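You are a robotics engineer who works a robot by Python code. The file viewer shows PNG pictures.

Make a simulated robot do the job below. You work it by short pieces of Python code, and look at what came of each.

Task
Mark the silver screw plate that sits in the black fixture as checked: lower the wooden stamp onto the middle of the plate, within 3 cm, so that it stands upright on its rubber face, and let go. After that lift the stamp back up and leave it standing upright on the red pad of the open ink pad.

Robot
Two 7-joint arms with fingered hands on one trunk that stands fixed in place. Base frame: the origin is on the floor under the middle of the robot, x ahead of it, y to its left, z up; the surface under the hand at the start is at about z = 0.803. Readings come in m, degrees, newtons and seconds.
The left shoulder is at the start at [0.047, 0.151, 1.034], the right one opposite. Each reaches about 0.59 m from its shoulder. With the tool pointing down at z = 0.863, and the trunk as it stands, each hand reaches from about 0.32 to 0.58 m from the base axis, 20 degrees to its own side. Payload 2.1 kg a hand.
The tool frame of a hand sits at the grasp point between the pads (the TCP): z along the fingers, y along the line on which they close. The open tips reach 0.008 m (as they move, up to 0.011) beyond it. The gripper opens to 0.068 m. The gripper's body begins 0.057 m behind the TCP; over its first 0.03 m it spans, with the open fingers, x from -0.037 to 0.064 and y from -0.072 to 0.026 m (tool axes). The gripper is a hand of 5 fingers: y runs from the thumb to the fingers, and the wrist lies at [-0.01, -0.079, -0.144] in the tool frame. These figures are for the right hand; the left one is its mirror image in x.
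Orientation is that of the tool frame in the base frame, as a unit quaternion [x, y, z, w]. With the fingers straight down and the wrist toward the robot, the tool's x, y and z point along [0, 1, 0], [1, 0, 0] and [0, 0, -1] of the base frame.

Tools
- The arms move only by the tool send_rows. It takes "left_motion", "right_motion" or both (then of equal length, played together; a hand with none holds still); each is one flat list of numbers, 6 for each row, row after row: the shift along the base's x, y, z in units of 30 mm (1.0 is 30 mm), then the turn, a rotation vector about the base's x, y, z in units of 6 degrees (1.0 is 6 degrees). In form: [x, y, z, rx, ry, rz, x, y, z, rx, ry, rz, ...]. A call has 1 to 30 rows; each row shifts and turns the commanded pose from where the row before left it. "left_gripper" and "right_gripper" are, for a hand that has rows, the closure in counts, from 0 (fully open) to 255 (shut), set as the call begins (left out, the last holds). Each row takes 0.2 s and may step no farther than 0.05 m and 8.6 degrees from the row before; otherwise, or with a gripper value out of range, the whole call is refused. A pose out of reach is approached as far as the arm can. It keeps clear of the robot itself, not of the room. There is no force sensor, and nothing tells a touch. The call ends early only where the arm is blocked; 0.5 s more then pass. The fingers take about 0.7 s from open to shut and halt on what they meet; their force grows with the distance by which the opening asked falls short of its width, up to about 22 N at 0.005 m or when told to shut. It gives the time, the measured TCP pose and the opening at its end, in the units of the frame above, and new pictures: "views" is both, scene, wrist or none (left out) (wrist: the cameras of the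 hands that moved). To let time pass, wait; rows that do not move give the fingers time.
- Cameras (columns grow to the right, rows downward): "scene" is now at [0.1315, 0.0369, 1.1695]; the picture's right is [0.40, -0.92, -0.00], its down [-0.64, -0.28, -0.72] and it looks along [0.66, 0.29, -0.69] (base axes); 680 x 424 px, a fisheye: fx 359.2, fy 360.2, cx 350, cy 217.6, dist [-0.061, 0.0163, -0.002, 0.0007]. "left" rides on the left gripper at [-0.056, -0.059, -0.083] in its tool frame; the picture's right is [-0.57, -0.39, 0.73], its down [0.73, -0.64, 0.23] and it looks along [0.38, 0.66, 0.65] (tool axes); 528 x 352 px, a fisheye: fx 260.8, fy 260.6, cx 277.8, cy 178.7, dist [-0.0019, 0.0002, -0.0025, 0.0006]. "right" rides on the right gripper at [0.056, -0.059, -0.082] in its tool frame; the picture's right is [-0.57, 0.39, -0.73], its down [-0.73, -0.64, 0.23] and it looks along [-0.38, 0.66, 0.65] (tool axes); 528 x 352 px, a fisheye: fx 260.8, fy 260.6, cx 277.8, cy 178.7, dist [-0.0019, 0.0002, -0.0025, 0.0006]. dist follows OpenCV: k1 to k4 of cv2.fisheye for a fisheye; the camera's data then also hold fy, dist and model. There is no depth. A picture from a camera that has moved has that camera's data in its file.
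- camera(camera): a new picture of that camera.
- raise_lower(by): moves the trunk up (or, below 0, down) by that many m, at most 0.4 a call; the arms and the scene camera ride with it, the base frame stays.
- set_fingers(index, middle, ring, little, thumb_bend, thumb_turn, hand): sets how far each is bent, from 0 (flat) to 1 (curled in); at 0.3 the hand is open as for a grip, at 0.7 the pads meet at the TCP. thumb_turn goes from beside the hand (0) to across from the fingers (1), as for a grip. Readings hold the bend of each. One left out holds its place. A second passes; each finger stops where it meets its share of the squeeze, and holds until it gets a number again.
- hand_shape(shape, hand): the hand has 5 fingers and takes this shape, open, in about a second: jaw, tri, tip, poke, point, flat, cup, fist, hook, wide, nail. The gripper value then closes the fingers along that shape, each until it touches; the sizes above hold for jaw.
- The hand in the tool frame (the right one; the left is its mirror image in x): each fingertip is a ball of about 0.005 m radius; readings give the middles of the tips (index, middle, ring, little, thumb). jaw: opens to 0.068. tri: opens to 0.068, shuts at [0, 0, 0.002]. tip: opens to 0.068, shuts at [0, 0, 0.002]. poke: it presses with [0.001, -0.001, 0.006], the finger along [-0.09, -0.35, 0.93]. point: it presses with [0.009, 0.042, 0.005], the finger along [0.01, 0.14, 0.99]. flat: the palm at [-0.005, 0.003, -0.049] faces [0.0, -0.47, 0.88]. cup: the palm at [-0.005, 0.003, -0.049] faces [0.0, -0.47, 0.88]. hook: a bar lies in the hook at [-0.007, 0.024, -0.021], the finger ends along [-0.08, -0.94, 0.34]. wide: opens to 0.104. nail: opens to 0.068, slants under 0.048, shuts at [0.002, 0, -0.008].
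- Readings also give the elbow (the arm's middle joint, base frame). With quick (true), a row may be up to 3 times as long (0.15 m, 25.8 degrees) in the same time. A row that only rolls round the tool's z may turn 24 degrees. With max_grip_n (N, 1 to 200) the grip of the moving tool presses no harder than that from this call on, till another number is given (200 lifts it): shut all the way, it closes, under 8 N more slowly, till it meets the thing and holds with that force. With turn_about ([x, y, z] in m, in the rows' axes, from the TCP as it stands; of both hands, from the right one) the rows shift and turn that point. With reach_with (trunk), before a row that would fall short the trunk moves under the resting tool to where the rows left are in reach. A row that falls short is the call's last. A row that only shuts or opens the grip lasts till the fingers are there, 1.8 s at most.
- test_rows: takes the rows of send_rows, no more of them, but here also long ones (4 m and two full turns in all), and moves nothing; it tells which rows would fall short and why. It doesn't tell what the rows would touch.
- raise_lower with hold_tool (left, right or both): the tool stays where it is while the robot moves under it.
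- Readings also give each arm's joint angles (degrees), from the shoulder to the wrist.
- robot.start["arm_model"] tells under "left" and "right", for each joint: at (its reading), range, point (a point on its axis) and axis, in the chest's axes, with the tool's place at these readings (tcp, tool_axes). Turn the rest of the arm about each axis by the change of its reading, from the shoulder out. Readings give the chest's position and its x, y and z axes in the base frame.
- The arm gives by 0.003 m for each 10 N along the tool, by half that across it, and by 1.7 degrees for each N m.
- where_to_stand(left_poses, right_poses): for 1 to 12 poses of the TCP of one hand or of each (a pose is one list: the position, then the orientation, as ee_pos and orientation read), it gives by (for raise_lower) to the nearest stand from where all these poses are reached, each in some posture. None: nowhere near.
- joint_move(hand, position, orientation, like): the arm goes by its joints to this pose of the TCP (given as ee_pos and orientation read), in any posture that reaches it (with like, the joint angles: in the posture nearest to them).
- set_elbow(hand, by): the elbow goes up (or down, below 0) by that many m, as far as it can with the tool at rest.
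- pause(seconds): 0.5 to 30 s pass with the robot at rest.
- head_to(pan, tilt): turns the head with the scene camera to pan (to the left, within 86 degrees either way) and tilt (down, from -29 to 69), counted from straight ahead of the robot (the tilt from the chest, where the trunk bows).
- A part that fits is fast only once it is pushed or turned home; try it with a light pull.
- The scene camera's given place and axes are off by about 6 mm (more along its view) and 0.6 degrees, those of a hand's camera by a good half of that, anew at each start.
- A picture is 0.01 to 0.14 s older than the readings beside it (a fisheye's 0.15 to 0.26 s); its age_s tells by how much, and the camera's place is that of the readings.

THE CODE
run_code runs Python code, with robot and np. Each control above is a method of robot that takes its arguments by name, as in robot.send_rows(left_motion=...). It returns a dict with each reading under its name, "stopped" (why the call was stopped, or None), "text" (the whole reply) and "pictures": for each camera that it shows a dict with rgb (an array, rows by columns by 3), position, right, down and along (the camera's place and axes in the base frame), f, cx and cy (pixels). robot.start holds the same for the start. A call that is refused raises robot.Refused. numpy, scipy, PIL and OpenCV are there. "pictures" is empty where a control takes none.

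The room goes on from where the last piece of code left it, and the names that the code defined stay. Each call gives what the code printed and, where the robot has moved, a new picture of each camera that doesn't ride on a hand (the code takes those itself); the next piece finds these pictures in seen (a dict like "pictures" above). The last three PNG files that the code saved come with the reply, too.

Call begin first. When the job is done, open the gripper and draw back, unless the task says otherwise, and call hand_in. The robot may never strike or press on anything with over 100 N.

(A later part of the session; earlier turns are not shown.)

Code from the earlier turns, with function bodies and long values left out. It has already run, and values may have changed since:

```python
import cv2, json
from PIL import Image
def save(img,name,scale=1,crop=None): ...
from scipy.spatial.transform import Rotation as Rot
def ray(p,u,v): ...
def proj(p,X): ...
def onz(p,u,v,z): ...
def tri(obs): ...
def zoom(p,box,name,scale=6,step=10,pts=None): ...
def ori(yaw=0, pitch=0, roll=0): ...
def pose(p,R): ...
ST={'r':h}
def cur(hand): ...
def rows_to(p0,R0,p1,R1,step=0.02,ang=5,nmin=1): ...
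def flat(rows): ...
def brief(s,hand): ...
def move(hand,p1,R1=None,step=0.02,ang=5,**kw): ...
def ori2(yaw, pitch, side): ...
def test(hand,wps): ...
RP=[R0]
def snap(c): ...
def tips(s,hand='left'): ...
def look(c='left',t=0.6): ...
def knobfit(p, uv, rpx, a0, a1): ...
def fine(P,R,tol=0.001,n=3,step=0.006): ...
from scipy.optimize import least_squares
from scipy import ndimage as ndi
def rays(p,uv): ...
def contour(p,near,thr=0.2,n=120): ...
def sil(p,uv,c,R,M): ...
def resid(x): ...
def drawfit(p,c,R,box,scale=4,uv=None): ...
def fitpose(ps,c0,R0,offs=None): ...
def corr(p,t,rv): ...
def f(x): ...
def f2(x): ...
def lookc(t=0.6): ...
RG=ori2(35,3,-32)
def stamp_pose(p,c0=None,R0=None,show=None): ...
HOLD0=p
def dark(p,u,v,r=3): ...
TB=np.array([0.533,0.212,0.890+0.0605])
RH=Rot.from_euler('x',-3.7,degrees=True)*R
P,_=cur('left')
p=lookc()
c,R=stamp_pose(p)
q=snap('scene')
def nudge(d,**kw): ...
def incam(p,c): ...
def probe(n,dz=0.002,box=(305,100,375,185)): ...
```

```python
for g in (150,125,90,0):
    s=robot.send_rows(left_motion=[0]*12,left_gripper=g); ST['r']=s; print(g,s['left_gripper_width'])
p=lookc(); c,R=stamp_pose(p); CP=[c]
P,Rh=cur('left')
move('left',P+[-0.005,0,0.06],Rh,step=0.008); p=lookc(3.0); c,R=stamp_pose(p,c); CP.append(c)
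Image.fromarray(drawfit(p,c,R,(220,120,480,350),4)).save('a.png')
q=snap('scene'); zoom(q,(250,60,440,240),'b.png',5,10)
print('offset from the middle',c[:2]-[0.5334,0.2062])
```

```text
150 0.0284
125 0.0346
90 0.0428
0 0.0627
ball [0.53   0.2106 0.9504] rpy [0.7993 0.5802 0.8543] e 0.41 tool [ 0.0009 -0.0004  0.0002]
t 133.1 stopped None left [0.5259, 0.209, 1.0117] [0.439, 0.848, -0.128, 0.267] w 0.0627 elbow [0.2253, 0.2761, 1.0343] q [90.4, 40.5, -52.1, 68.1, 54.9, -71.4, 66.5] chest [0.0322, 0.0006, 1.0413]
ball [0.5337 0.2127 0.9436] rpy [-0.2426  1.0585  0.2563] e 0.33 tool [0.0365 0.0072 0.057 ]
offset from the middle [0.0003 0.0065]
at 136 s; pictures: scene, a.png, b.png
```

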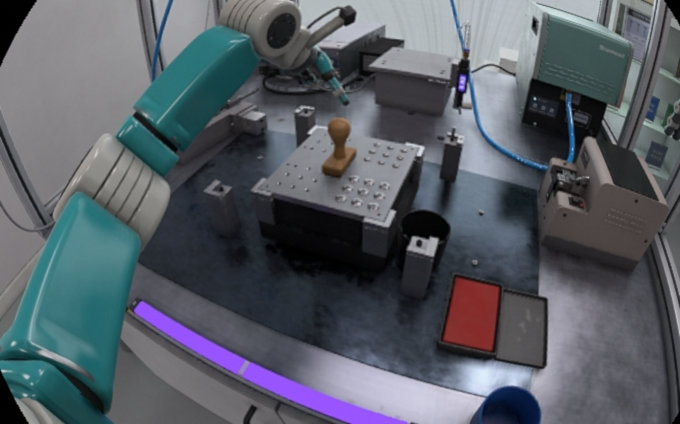

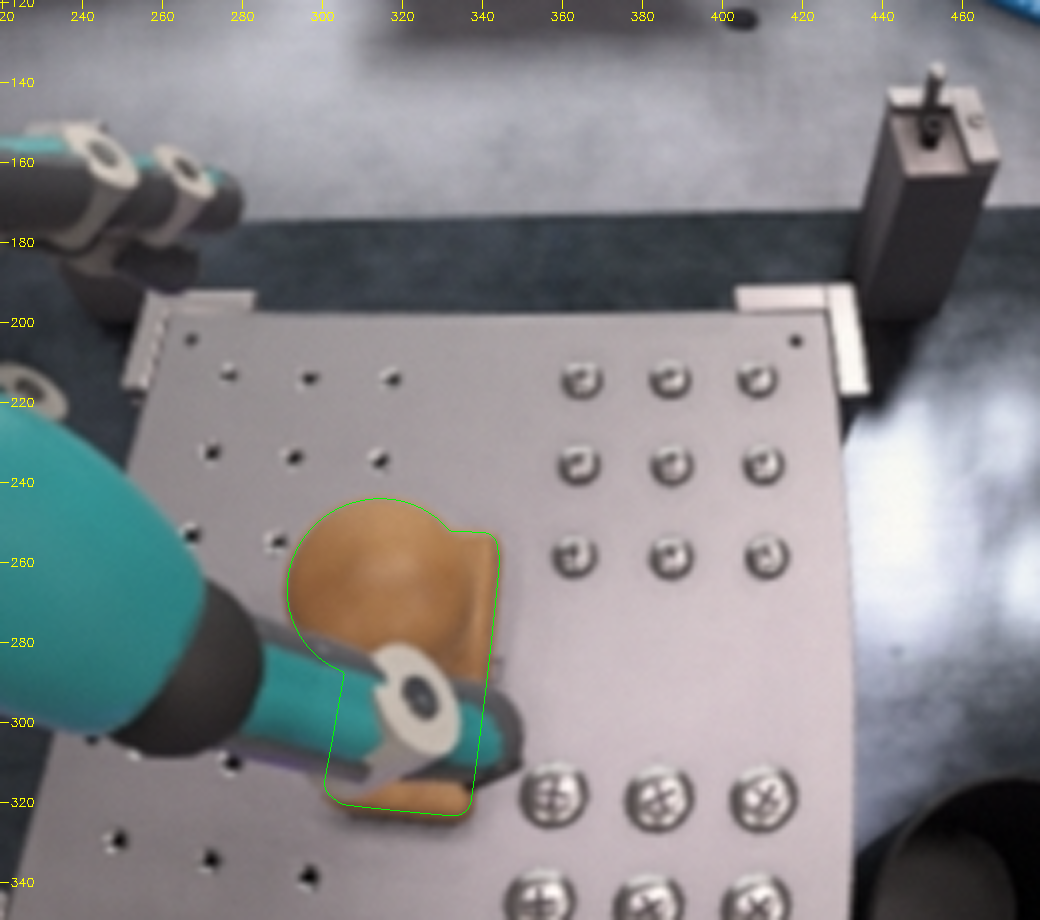

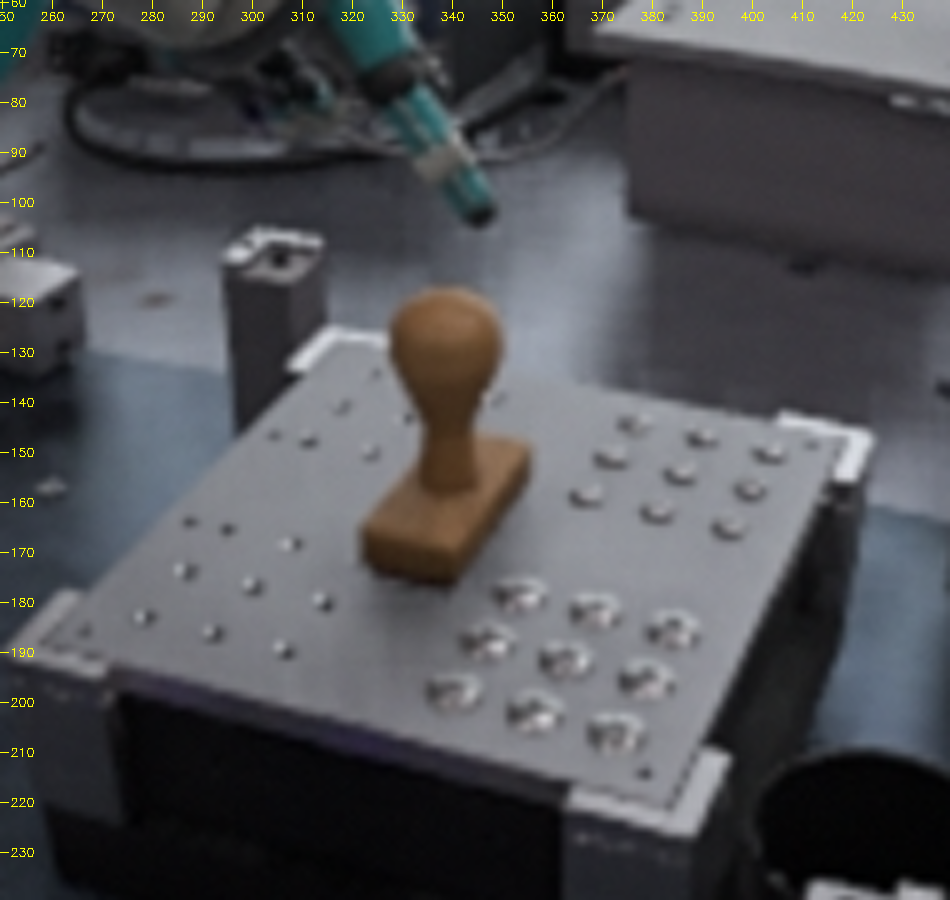

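```python
U=[]
for P in ([.525,.265,1.02],[.48,.225,1.0]):
    move('left',P,RG,step=0.012); p=lookc(1.0); U.append(p); c,R=stamp_pose(p,np.array([.531,.211,.949]))
c,R,e=fitpose(U,np.array([.531,.211,.949]),Rot.identity()); print(c,R.as_euler('xyz',degrees=True),e)
KP=c
Image.fromarray(np.hstack([drawfit(p,c,R,(280,160,480,350),4) for p in U])).save('a.png')
```

```text
t 137.5 stopped None left [0.5268, 0.2655, 1.0202] [0.451, 0.848, -0.107, 0.257] w 0.0627 elbow [0.2194, 0.2847, 1.0468] q [93.5, 42.7, -49.9, 57.3, 58.5, -69.8, 51.4] chest [0.0322, 0.0009, 1.0413]
ball [0.532  0.2096 0.945 ] rpy [0.6883 0.6721 0.8162] e 0.24 tool [-0.0023 -0.0313  0.0881]
t 140.2 stopped None left [0.4787, 0.2264, 1.0014] [0.447, 0.85, -0.106, 0.257] w 0.0627 elbow [0.1899, 0.3199, 1.0255] q [85.5, 55.0, -52.9, 90.6, 57.0, -74.3, 74.5] chest [0.0329, 0.0007, 1.0393]
ball [0.534  0.2116 0.9464] rpy [0.1371 1.2503 0.71  ] e 0.34 tool [-0.0072  0.0336  0.0715]
[0.53   0.2107 0.9511] [ 0.4261 -0.9729  1.4151] 1.0747468407603633
at 141 s; pictures: scene, a.png
```

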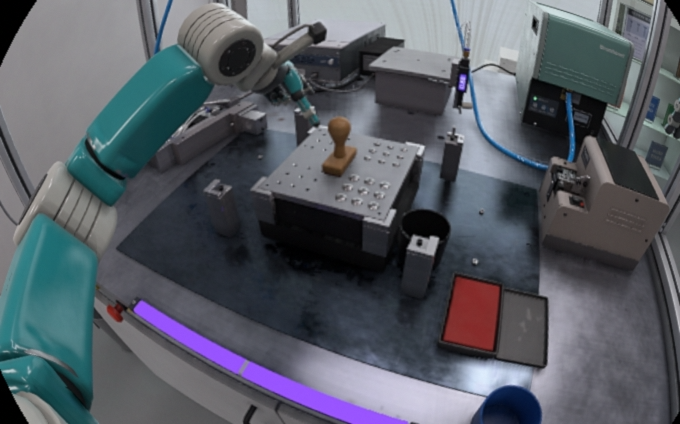

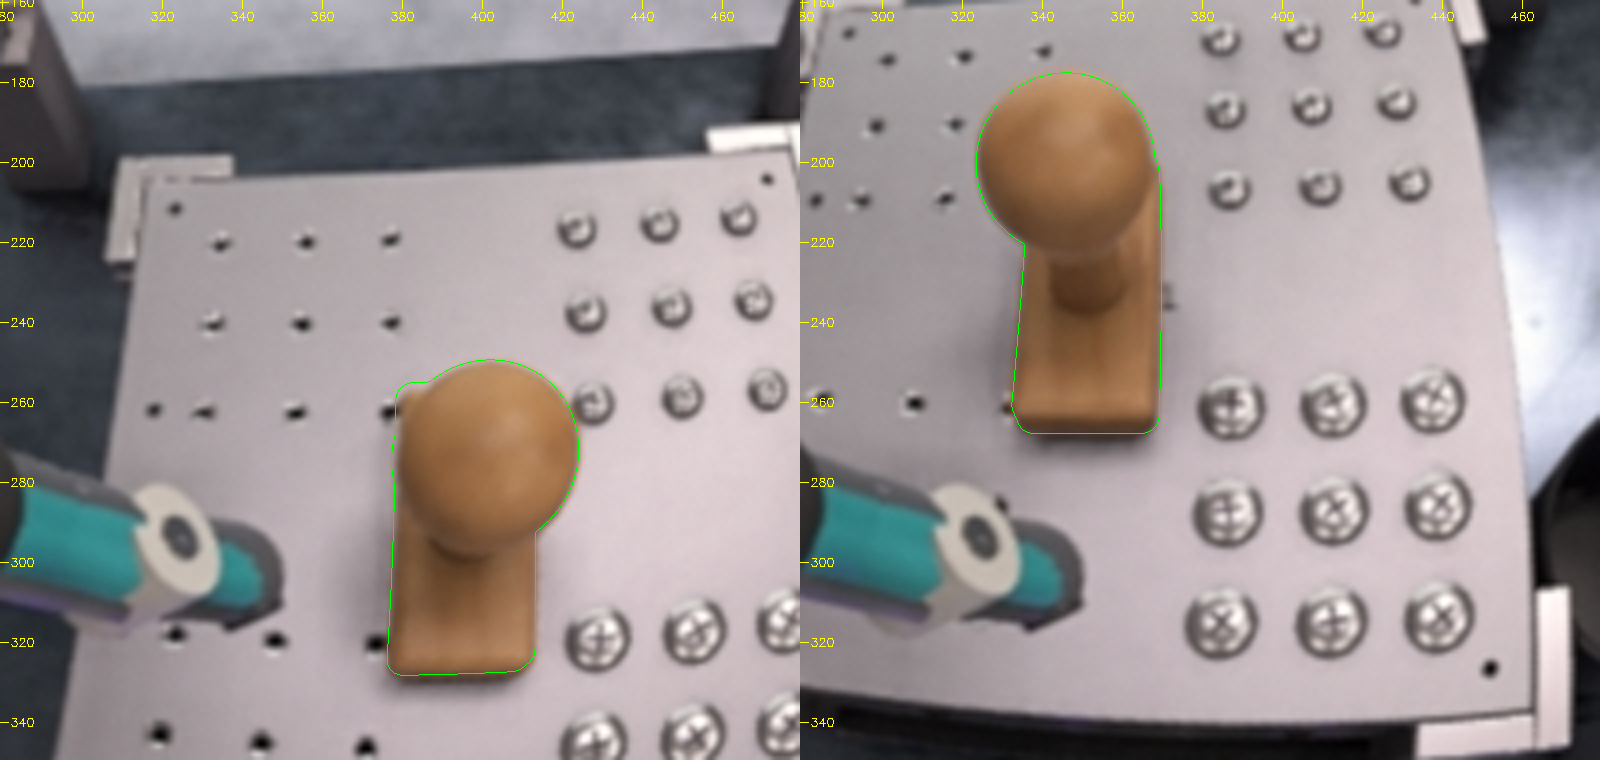

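```python
KP=np.array([0.5305,0.2107,0.950])
G=KP-RG.apply([0.0,0,0.002])
move('left',G+[0,0,0.05],RG,step=0.012); look()
move('left',G+[0,0,0.02],RG,step=0.008); look()
fine(G,RG,tol=0.0012)
p=lookc(); c,R=stamp_pose(p); print(incam(p,c))
c0,_=stamp_pose(HOLD0); print('first grip',incam(HOLD0,c0))
Image.fromarray(drawfit(p,c,R,(220,150,420,350),4)).save('a.png')
q=snap('scene'); zoom(q,(270,60,430,220),'b.png',6,10)
```

```text
t 142.7 stopped None left [0.5305, 0.2103, 1.0012] [0.452, 0.849, -0.104, 0.253] w 0.0627 elbow [0.2267, 0.277, 1.0336] q [90.9, 40.1, -55.0, 67.5, 53.7, -70.2, 65.5] chest [0.0334, 0.0004, 1.0393]
t 144.5 stopped None left [0.5304, 0.2109, 0.9702] [0.451, 0.848, -0.106, 0.256] w 0.0627 elbow [0.225, 0.2801, 1.0163] q [85.2, 42.2, -54.8, 70.9, 52.2, -66.0, 67.9] chest [0.0333, 0.0005, 1.0393]
t 146.2 stopped None left [0.5301, 0.2116, 0.9522] [0.451, 0.848, -0.103, 0.258] w 0.0627 elbow [0.2156, 0.281, 1.0103] q [81.9, 43.1, -54.9, 72.6, 50.7, -63.3, 69.3] chest [0.0333, 0.0005, 1.0393]
err [ 0.0003 -0.0002  0.0007] [-0.148  -0.3253 -0.1064]
ball [0.5313 0.2112 0.9504] rpy [0.7279 0.7275 0.7361] e 0.41 tool [0.0004 0.0009 0.0021]
[0.0097 0.0254 0.1215]
ball [0.367  0.4574 0.8632] rpy [0.7029 0.3708 0.2394] e 0.49 tool [0.0015 0.0015 0.0029]
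first grip [0.0079 0.0253 0.1211]
at 147 s; pictures: scene, a.png, b.png
```

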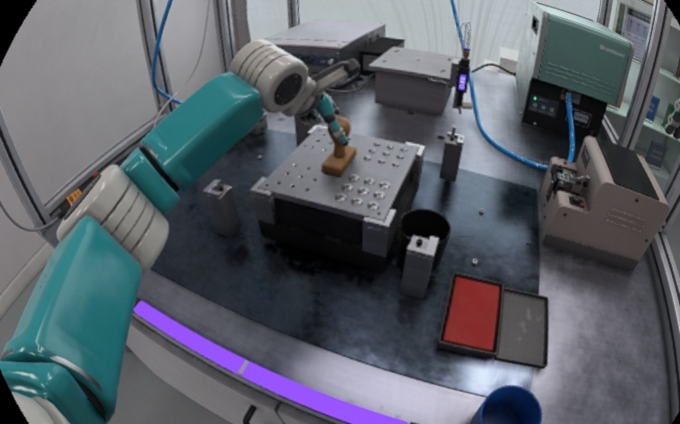

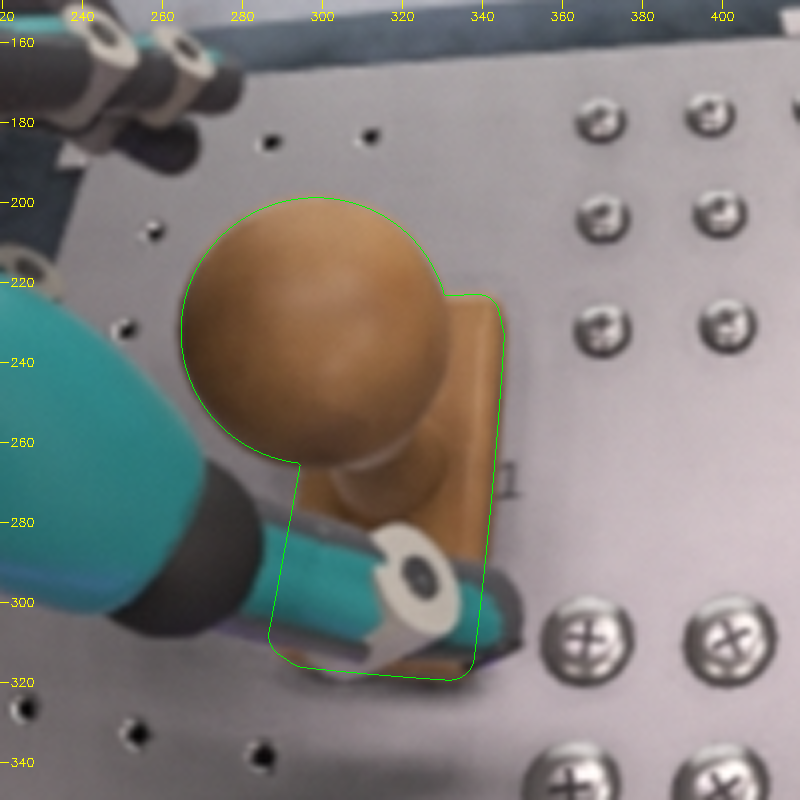

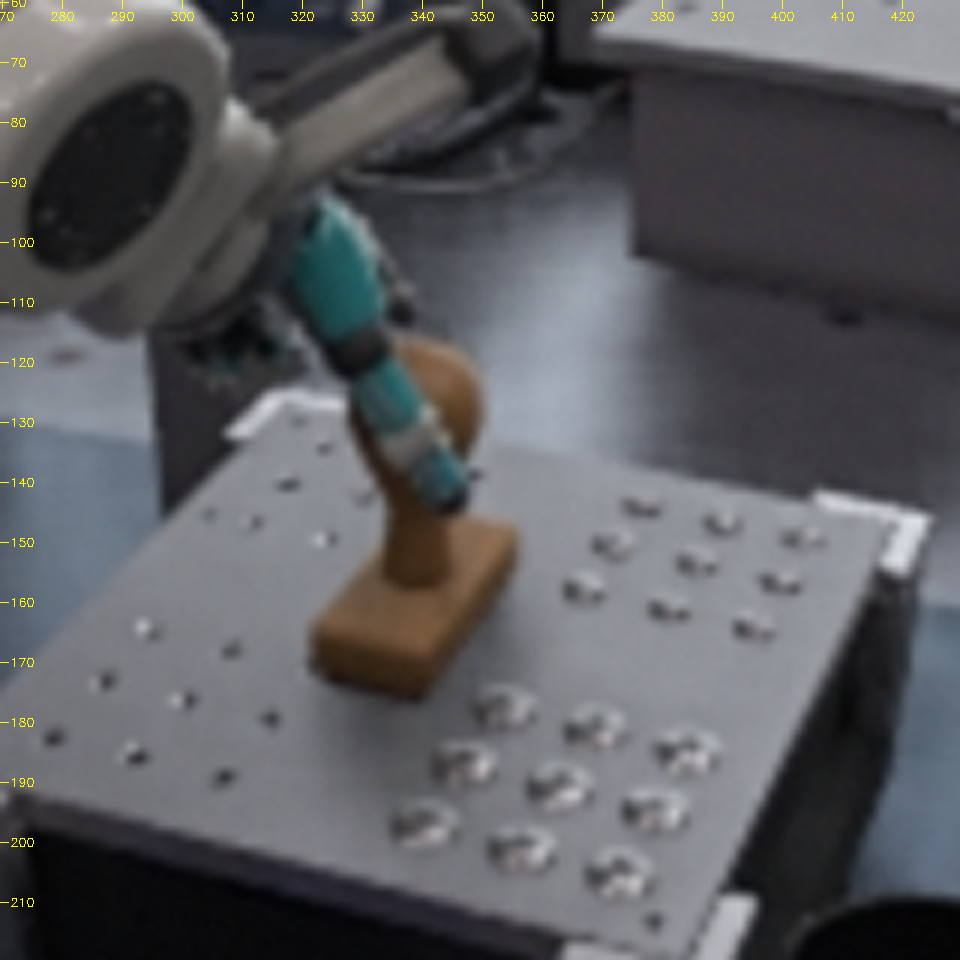

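```python
nudge(RG.apply([-0.0004,0,0.0012]))
for g in (60,95,120):
    s=robot.send_rows(left_motion=[0]*18,left_gripper=g); ST['r']=s
s=robot.send_rows(left_motion=[0]*36,left_gripper=255,max_grip_n=7); ST['r']=s
p=lookc(); c,R=stamp_pose(p); print(incam(p,c),ST['r']['left_fingertips'],ST['r']['left_gripper_width'])
GP2,GR2=cur('left'); print(GP2)
assert 0.021<ST['r']['left_gripper_width']<0.03
move('left',GP2+[0,0,0.02],GR2,step=0.005); p=lookc(); c,R=stamp_pose(p); print(incam(p,c))
move('left',GP2+[-0.005,0,0.045],GR2,step=0.008); p=lookc(); c,R=stamp_pose(p); print(incam(p,c))
Image.fromarray(drawfit(p,c,R,(220,150,420,350),4)).save('a.png')
print(test('left',[([.40,.14,.995],GR2),([.38,.05,.985],GR2),([.40,-.02,.96],GR2),([.40,-.02,.87],GR2)]))
```

```text
ball [0.5335 0.2137 0.949 ] rpy [-1.6866  1.9337  0.2897] e 0.54 tool [0.0029 0.0036 0.003 ]
[0.0066 0.0245 0.1235] [[-0.0063, 0.0161, 0.003], [0.005, 0.0171, 0.0038], [0.0161, -0.003, -0.0433], [0.0249, -0.0052, -0.0468], [-0.0003, -0.0177, 0.0022]] 0.0249
[0.5309 0.2108 0.9529]
t 155.4 stopped None left [0.5287, 0.2105, 0.9719] [0.452, 0.848, -0.105, 0.258] w 0.0246 elbow [0.2219, 0.281, 1.0163] q [84.8, 42.2, -54.2, 71.4, 51.6, -66.1, 67.9] chest [0.0333, 0.0005, 1.0393]
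ball [0.5311 0.213  0.9696] rpy [-0.7576  2.5485  0.4963] e 0.51 tool [0.0017 0.0032 0.0015]
[0.0066 0.0246 0.1227]
t 157.2 stopped None left [0.5264, 0.2118, 0.9994] [0.452, 0.848, -0.104, 0.258] w 0.0246 elbow [0.2248, 0.2776, 1.0289] q [88.9, 41.4, -53.2, 70.2, 52.8, -70.3, 66.2] chest [0.0333, 0.0004, 1.0393]
ball [0.53   0.2141 0.997 ] rpy [-0.7187  2.4772  0.5265] e 0.60 tool [0.0012 0.0041 0.0022]
[0.0065 0.0246 0.1218]
every row is in reach
left fingertips at the last pose, as now bent (base frame): [[0.418, -0.017, 0.871], [0.413, -0.008, 0.864], [0.377, 0.007, 0.897], [0.37, 0.014, 0.895], [0.387, -0.032, 0.866]]
at 158 s; pictures: scene, a.png
```

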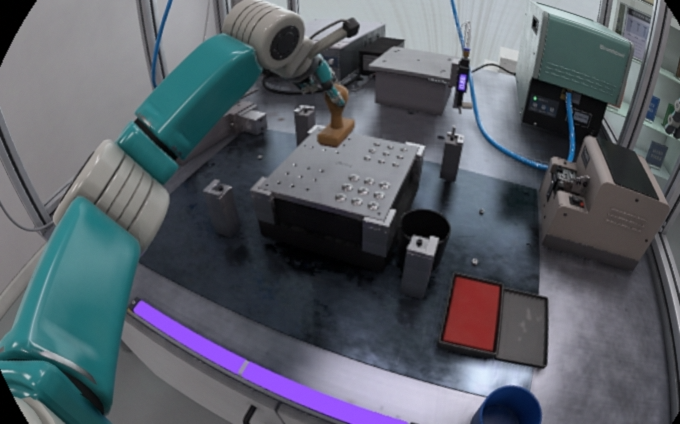

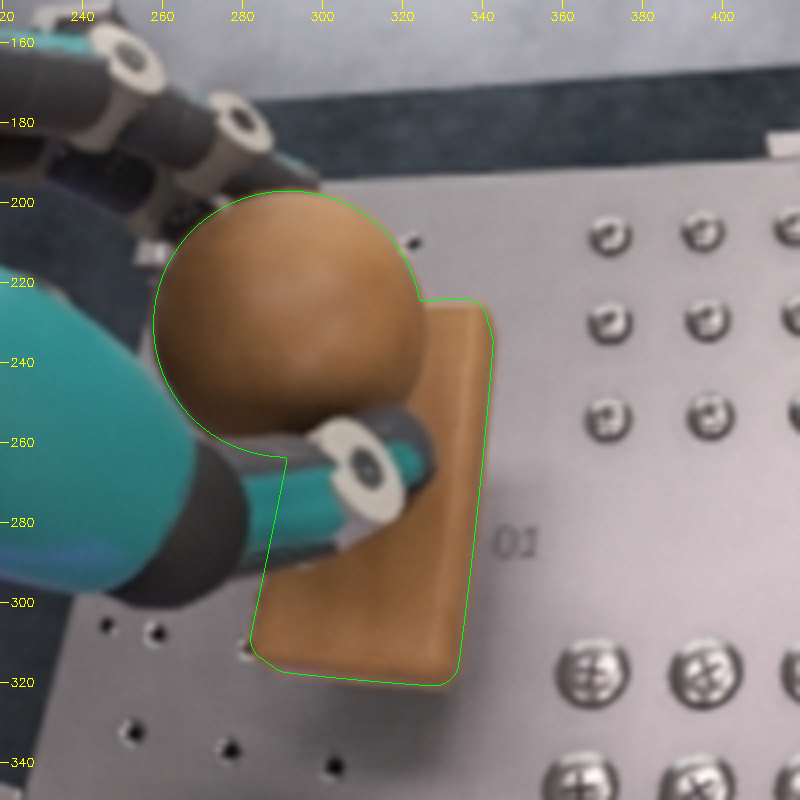

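```python
s=robot.head_to(pan=0,tilt=48); ST['r']=s
PD=[]
for P in ([.41,.14,.995],[.38,.06,.985]):
    move('left',P,GR2,step=0.012); p=lookc(); PD.append(p); c,R=stamp_pose(p); print(incam(p,c))
save(PD[0]['rgb'],'a.png',2);save(PD[1]['rgb'],'b.png',2)
print(ST['r']['right_ee_pos'],ST['r']['right_elbow'])
```

```text
t 161.8 stopped None left [0.4114, 0.1374, 0.9947] [0.451, 0.848, -0.104, 0.259] w 0.0242 elbow [0.1952, 0.3161, 1.0167] q [82.4, 53.2, -52.9, 121.3, 50.4, -91.2, 100.1] chest [0.0327, 0.0003, 1.0394]
ball [0.412  0.14   0.9923] rpy [-0.4772  3.4302  0.462 ] e 0.62 tool [0.0026 0.0016 0.001 ]
[0.0063 0.0245 0.1213]
t 164.9 stopped None left [0.3803, 0.0611, 0.9826] [0.451, 0.848, -0.103, 0.259] w 0.0242 elbow [0.2316, 0.2652, 1.0109] q [85.2, 37.5, -60.0, 128.9, 44.0, -106.0, 116.3] chest [0.032, -0.0003, 1.0398]
ball [0.3807 0.0635 0.9809] rpy [-0.4948  4.0495  0.0956] e 0.55 tool [0.0025 0.0015 0.0005]
[0.0064 0.0243 0.1213]
[0.3823, -0.1498, 1.1] [0.1993, -0.2848, 1.1195]
at 166 s; pictures: scene, a.png, b.png
```

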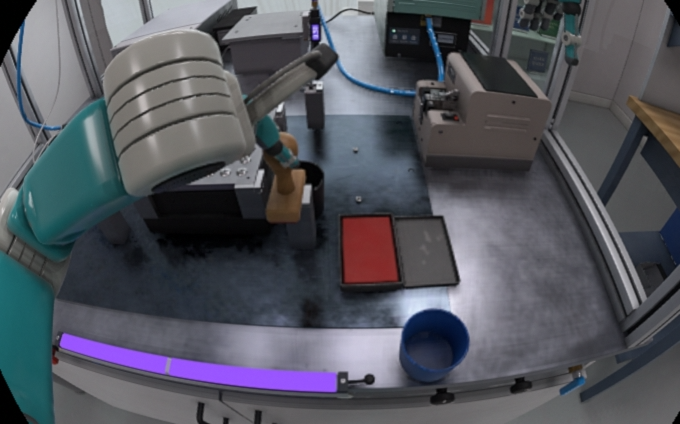

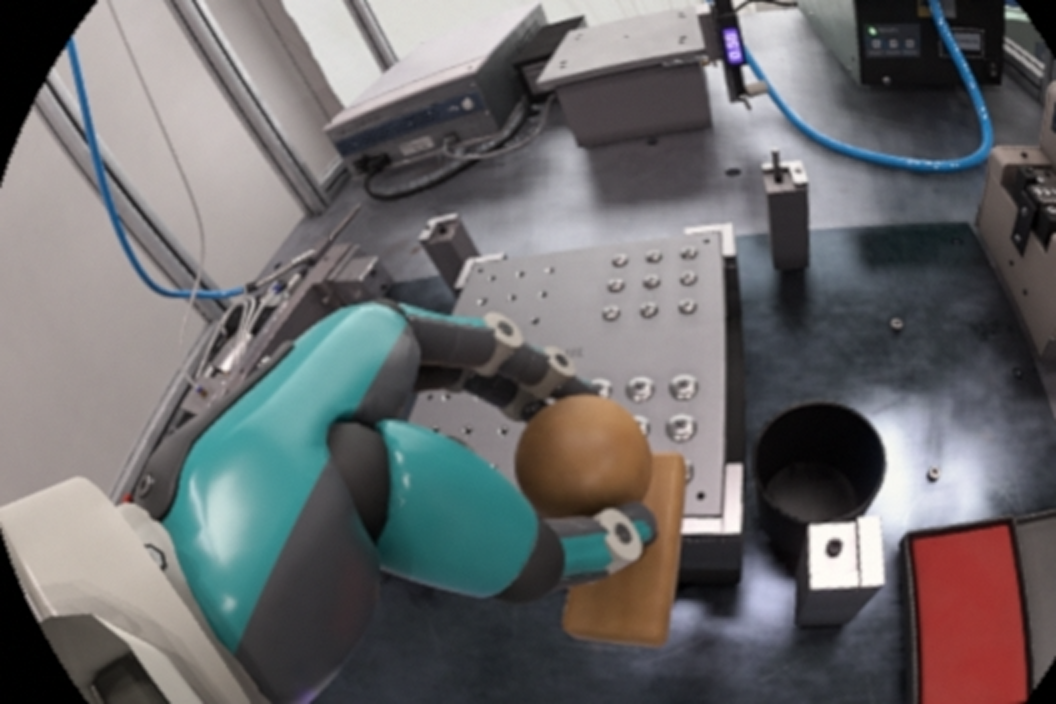

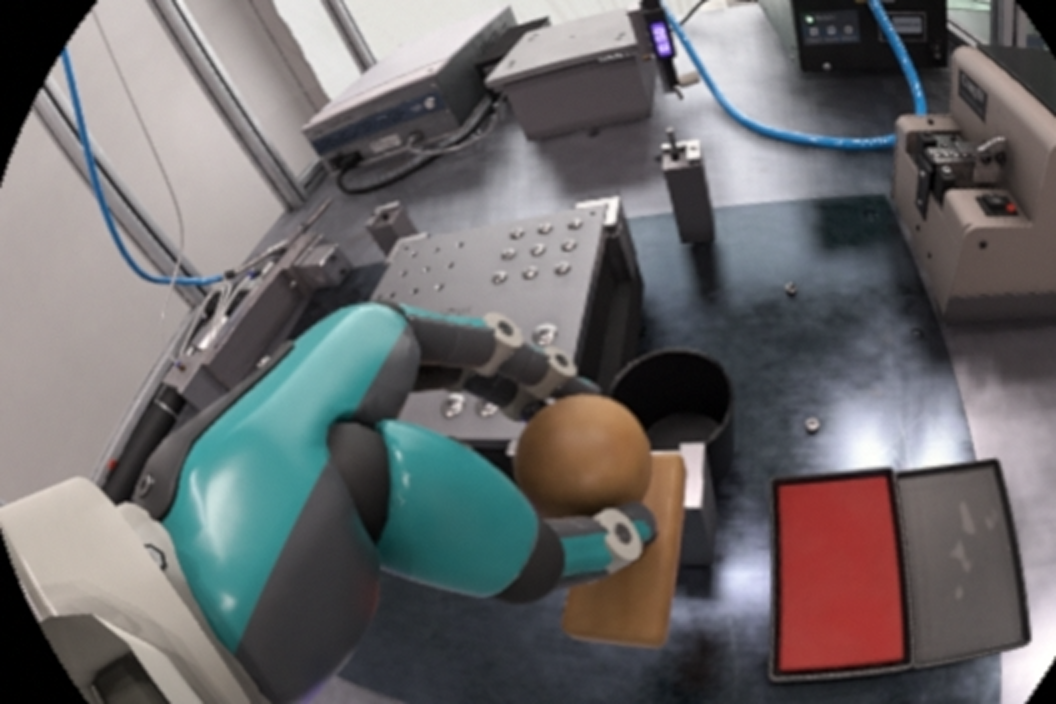

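```python
def redquad(p):
    img=cv2.resize(p['rgb'],None,fx=4,fy=4,interpolation=cv2.INTER_CUBIC).astype(float)
    f=img[...,0]-(img[...,1]+img[...,2])/2
    m=(f>45)&(img[...,1]<0.5*img[...,0])&(np.abs(img[...,1]-img[...,2])<22)
    lab,n=ndi.label(m); i=np.argmax(ndi.sum(m,lab,range(1,n+1)))+1; m=ndi.binary_fill_holes(lab==i)
    c=max(cv2.findContours(m.astype(np.uint8),cv2.RETR_EXTERNAL,cv2.CHAIN_APPROX_NONE)[0],key=len)[:,0].astype(float)
    c=(c+.5)/4-.5
    h,w=p['rgb'].shape[:2]
    return c[(c[:,1]<h-3)&(c[:,0]<w-3)&(c[:,0]>2)][::6]
def padres(x,p,c):
    d=rays(p,c); X=p['position']+d*((x[2]-p['position'][2])/d[:,2])[:,None]
    q=Rot.from_euler('z',-x[3]).apply(X-[x[0],x[1],x[2]])[:,:2]
    return np.max(np.abs(q)-x[4:6],axis=1)
def fitpad(ps):
    cs=[redquad(p) for p in ps]
    o=least_squares(lambda x:np.concatenate([padres(x,p,c) for p,c in zip(ps,cs)])/0.0005,[.4,-.02,.815,0,.05,.03],loss='soft_l1',x_scale=[.001]*3+[.02,.001,.001])
    print(o.x,np.degrees(o.x[3]),np.median(np.abs(o.fun))); return o.x
fitpad(PD); q=snap('scene'); fitpad(PD+[q]); fitpad(RP)
print('post',onz(PD[0],404,262,.882),onz(PD[0],439,259,.882),onz(PD[0],442,292,.882),onz(PD[0],404,295,.882))
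zoom(q,(320,195,480,310),'a.png',6)
```

```text
[ 0.4022 -0.0189  0.8164  0.0412  0.0503  0.0313] 2.358470488070617 0.16793216944412104
[ 0.4036 -0.0211  0.8104  0.041   0.051   0.0319] 2.348285309459985 1.1105635072668347
[ 0.4036 -0.014   0.8086  0.0373  0.0512  0.0319] 2.139730947926691 0.8956040541268778
post [0.4383 0.0789 0.882 ] [0.4393 0.0479 0.882 ] [0.4105 0.0469 0.882 ] [0.4096 0.0788 0.882 ]
at 166 s; pictures: a.png
```

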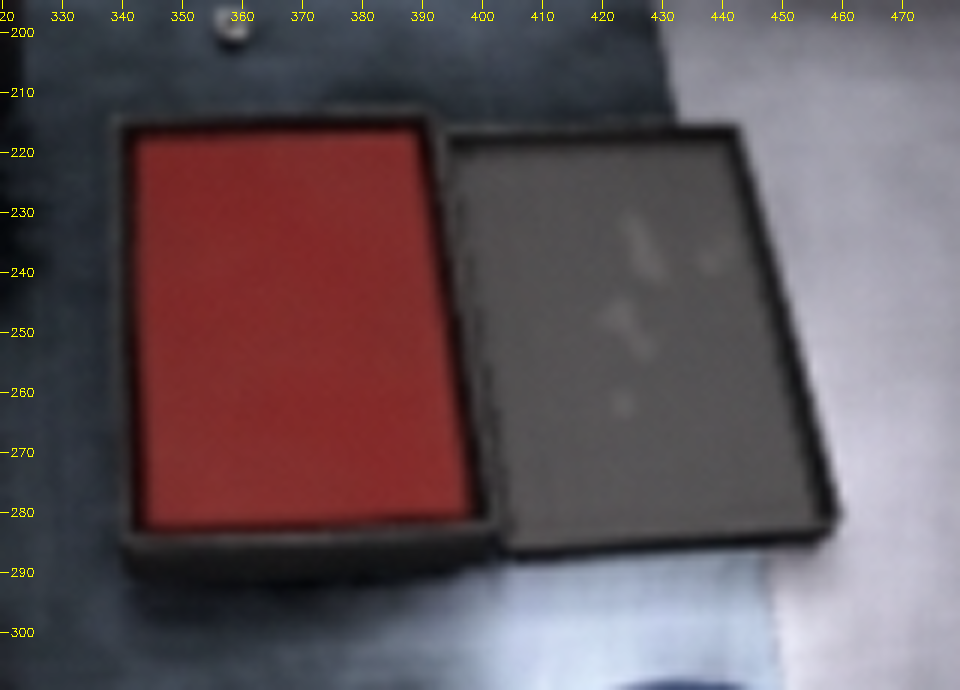

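```python
TB2=np.array([0.401,-0.0195,0.8164+0.0595])
RH=Rot.from_euler('xyz',[0.8,-3.4,1.5],degrees=True)*cur('left')[1]
print(test('left',[([.385,0.0,.975],RH),([.40,-.02,.95],RH),([.40,-.02,.87],RH)]).split('\n')[0])
move('left',[.385,0.0,.975],RH,step=0.01); p=lookc(); PD.append(p); c,R=stamp_pose(p)
move('left',[.40,-.021,.95],RH,step=0.008); look()
move('left',[.40,-.021,.92],RH,step=0.008); p=lookc(); c,R=stamp_pose(p); print(incam(p,c))
save(p['rgb'],'a.png',2)
q=snap('scene'); zoom(q,(240,110,480,310),'b.png',4,20)
```

```text
every row is in reach
t 167.4 stopped None left [0.385, 0.0001, 0.9759] [0.441, 0.848, -0.082, 0.281] w 0.0242 elbow [0.2588, 0.2166, 1.032] q [92.8, 22.5, -73.6, 120.8, 38.5, -108.1, 128.0] chest [0.0318, -0.0009, 1.0409]
ball [0.3865 0.0021 0.9756] rpy [1.6906 0.5776 0.1525] e 1.05 tool [0.0013 0.0021 0.0002]
t 169.7 stopped None left [0.3985, -0.0208, 0.9478] [0.447, 0.846, -0.077, 0.28] w 0.0244 elbow [0.2628, 0.1947, 1.0133] q [89.7, 18.0, -78.2, 114.4, 32.2, -103.9, 128.2] chest [0.0319, -0.0009, 1.0409]
t 171.6 stopped None left [0.4026, -0.0208, 0.9208] [0.446, 0.846, -0.08, 0.283] w 0.0244 elbow [0.2576, 0.1967, 1.0035] q [85.9, 18.8, -82.4, 113.6, 27.4, -100.0, 130.6] chest [0.0326, -0.0018, 1.0424]
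ball [ 0.403  -0.0183  0.9203] rpy [ 1.8701 -0.273   1.6478] e 0.70 tool [ 0.002   0.0017 -0.0002]
[0.0062 0.0243 0.1223]
at 172 s; pictures: scene, a.png, b.png
```

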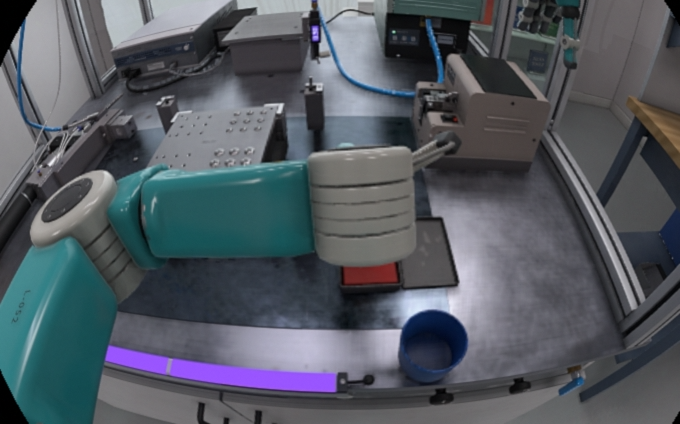

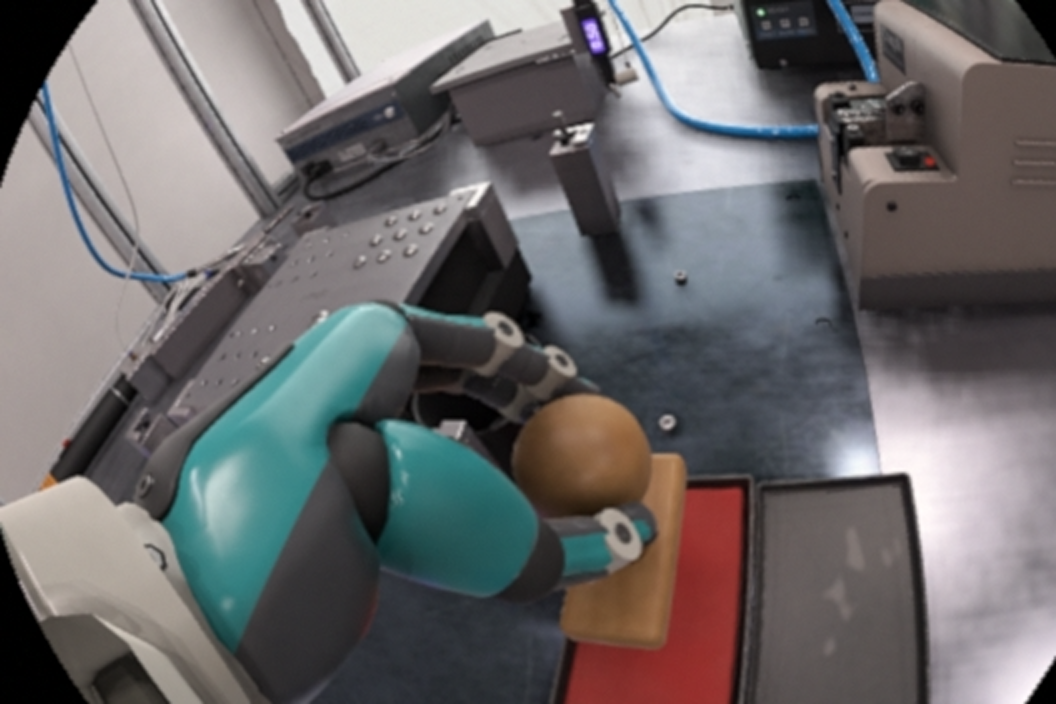

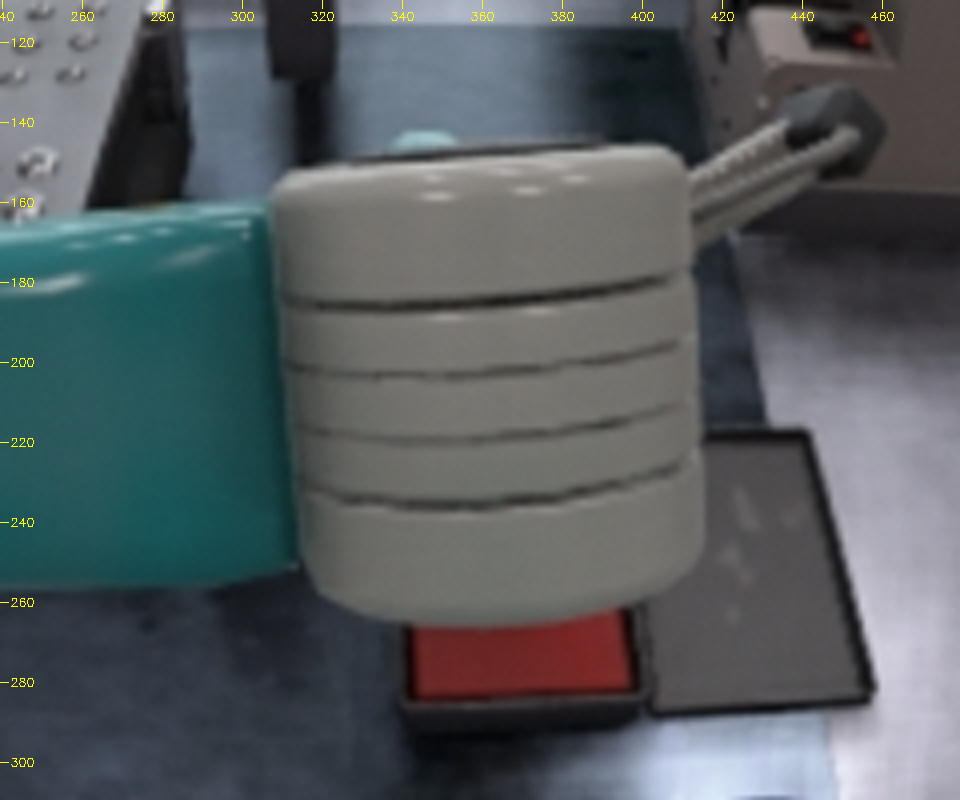

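```python
import inspect
def contour(p,near,thr=0.2,n=120):
    img=cv2.GaussianBlur(p['rgb'].astype(np.float32),(0,0),0.7)
    R_,G_,B_=img[...,0],img[...,1],img[...,2]
    f=(R_-B_)/(R_+B_+25)
    m=(f>thr*0.75)&(G_>0.5*R_)&(R_>45)&(R_>G_)&(G_-B_>0.25*(R_-B_))
    m=ndi.binary_opening(m,iterations=1)
    lab,nl=ndi.label(m); u,v=proj(p,near)[0]
    ys,xs=np.nonzero(m); i=np.argmin((xs-u)**2+(ys-v)**2); m=ndi.binary_fill_holes(lab==lab[ys[i],xs[i]])
    c=max(cv2.findContours(m.astype(np.uint8),cv2.RETR_EXTERNAL,cv2.CHAIN_APPROX_NONE)[0],key=len)[:,0].astype(float)
    cs=ndi.gaussian_filter1d(c,2,axis=0,mode='wrap'); tg=np.roll(cs,-1,0)-np.roll(cs,1,0); nr=np.stack([-tg[:,1],tg[:,0]],1); nr/=np.linalg.norm(nr,axis=1)[:,None]+1e-9
    if ndi.map_coordinates(m.astype(float),(cs+2*nr).T[::-1],order=1).mean()>.5: nr=-nr
    g=G_-B_; out=[]; ts=np.arange(-3,3.01,.1)
    for j in range(0,len(c),max(1,len(c)//n)):
        q=cs[j]+ts[:,None]*nr[j]
        if q.min()<1 or q[:,0].max()>m.shape[1]-2 or q[:,1].max()>m.shape[0]-2: continue
        w=ndi.map_coordinates(g,q.T[::-1],order=1); w=ndi.gaussian_filter1d(w,4)
        out.append(q[np.argmin(np.gradient(w))])
    return np.array(out)
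c,R=stamp_pose(p); stamp_pose(HOLD0)
P,Rh=cur('left')
move('left',[.400,-.0215,.894],Rh,step=0.005); p=lookc(); c,R=stamp_pose(p); print(incam(p,c))
Image.fromarray(drawfit(p,c,R,(200,150,450,350),4)).save('a.png')
r=snap('right'); zoom(r,(0,30,220,250),'b.png',4,20)
```

```text
ball [ 0.4023 -0.0188  0.9211] rpy [0.6358 0.4138 1.4862] e 0.77 tool [ 0.0015  0.0008 -0.0011]
ball [0.3675 0.4577 0.8625] rpy [0.588  0.7124 0.1686] e 0.53 tool [0.0019 0.0021 0.0036]
t 173.8 stopped None left [0.3992, -0.0215, 0.8955] [0.445, 0.846, -0.08, 0.282] w 0.0244 elbow [0.2536, 0.1973, 0.9882] q [82.0, 18.8, -85.4, 113.2, 22.7, -98.2, 132.5] chest [0.0326, -0.0018, 1.0424]
ball [ 0.4006 -0.0208  0.894 ] rpy [0.6225 0.0861 1.4165] e 0.61 tool [0.0008 0.0012 0.0017]
[0.0061 0.0242 0.1207]
at 174 s; pictures: scene, a.png, b.png
```

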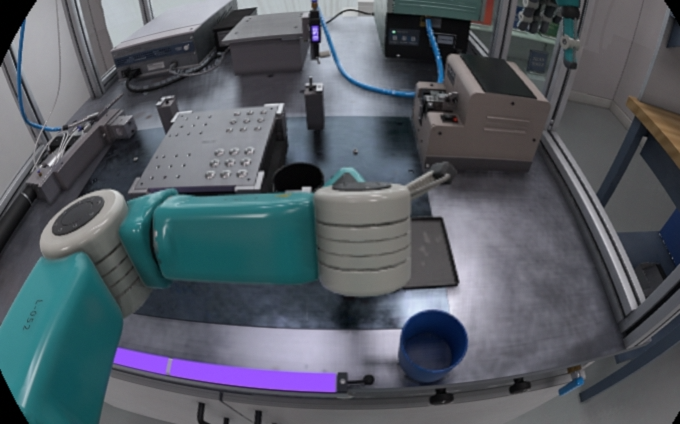

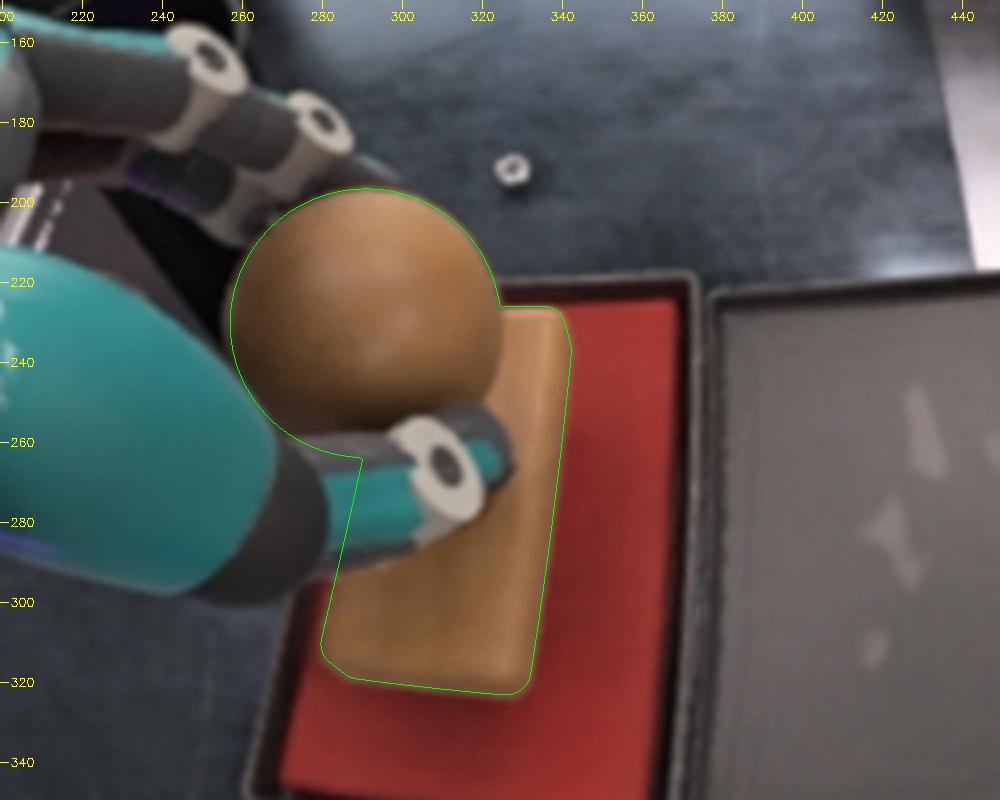

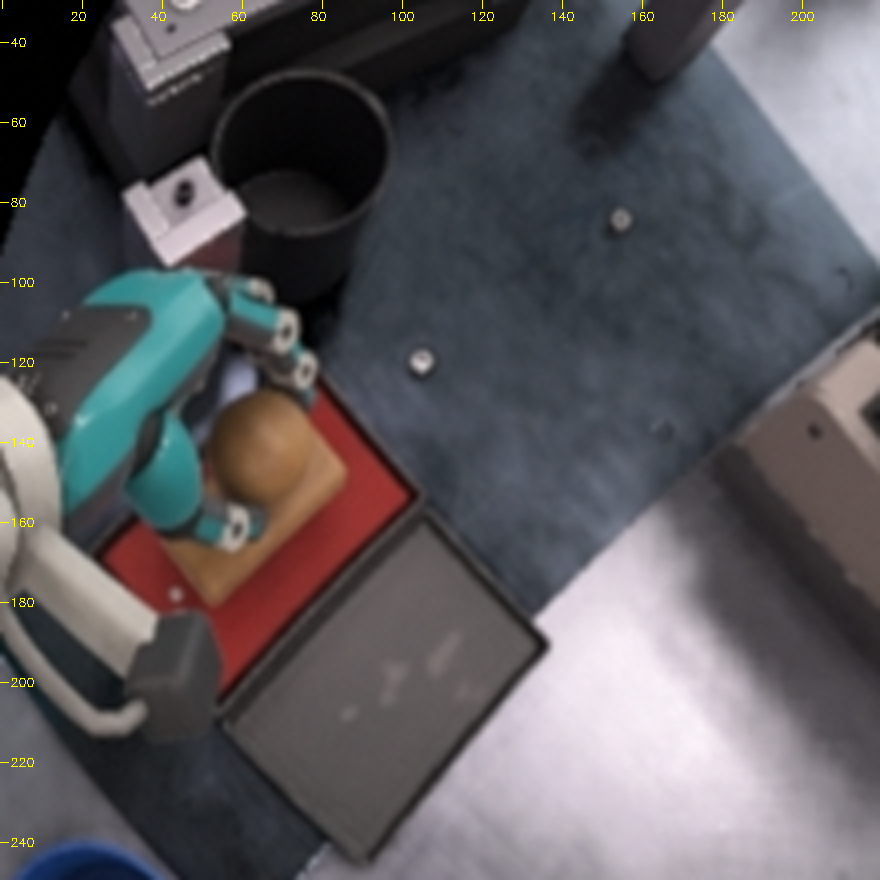

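```python
P,Rh=cur('left')
move('left',[.4005,-.021,.884],Rh,step=0.004); p=lookc(); c,R=stamp_pose(p); print(p['tp'],incam(p,c))
fitpad(PD+[p][:0])
def probe2(n,dz=0.002):
    ims=[];ims2=[]
    for i in range(n):
        s=nudge([0,0,-dz]); p=lookc(); c,R=stamp_pose(p); print('   tcp',p['tp'],'cam',incam(p,c),s['stopped'],ST['r']['left_gripper_width'])
        q=snap('right'); ims.append(zoom(q,(30,115,110,200),None,7,10)); ims2.append(zoom(p,(245,185,385,350),None,4,20))
    Image.fromarray(np.hstack(ims)).save('a.png');Image.fromarray(np.hstack(ims2)).save('b.png')
probe2(3)
```

```text
t 175.3 stopped None left [0.3996, -0.0213, 0.8824] [0.446, 0.845, -0.08, 0.284] w 0.0244 elbow [0.2537, 0.1967, 0.9822] q [80.3, 18.9, -86.6, 112.4, 20.6, -97.0, 133.1] chest [0.0326, -0.0018, 1.0424]
ball [ 0.4003 -0.018   0.8821] rpy [0.5342 0.4613 1.6849] e 0.65 tool [ 0.0021  0.0025 -0.0008]
[ 0.3996 -0.0213  0.8823] [0.0061 0.0242 0.1213]
[ 0.4022 -0.019   0.8161  0.0396  0.0504  0.0312] 2.2685463031518878 0.3232705419994389
ball [ 0.4012 -0.0187  0.8794] rpy [0.5242 0.4174 1.4724] e 0.79 tool [0.0023 0.0028 0.0005]
   tcp [ 0.3997 -0.0218  0.8808] cam [0.006  0.0242 0.1215] None 0.0244
ball [ 0.4007 -0.0193  0.8779] rpy [0.6937 0.1227 1.5242] e 0.85 tool [ 0.0019  0.0032 -0.0001]
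   tcp [ 0.399  -0.0226  0.8785] cam [0.0061 0.0243 0.1214] None 0.0244
ball [ 0.402  -0.0171  0.8745] rpy [-1.9342  2.2395  2.1165] e 1.30 tool [0.0039 0.0059 0.0019]
   tcp [ 0.3982 -0.0226  0.8776] cam [0.0039 0.0239 0.1238] None 0.0244
at 179 s; pictures: scene, a.png, b.png
```

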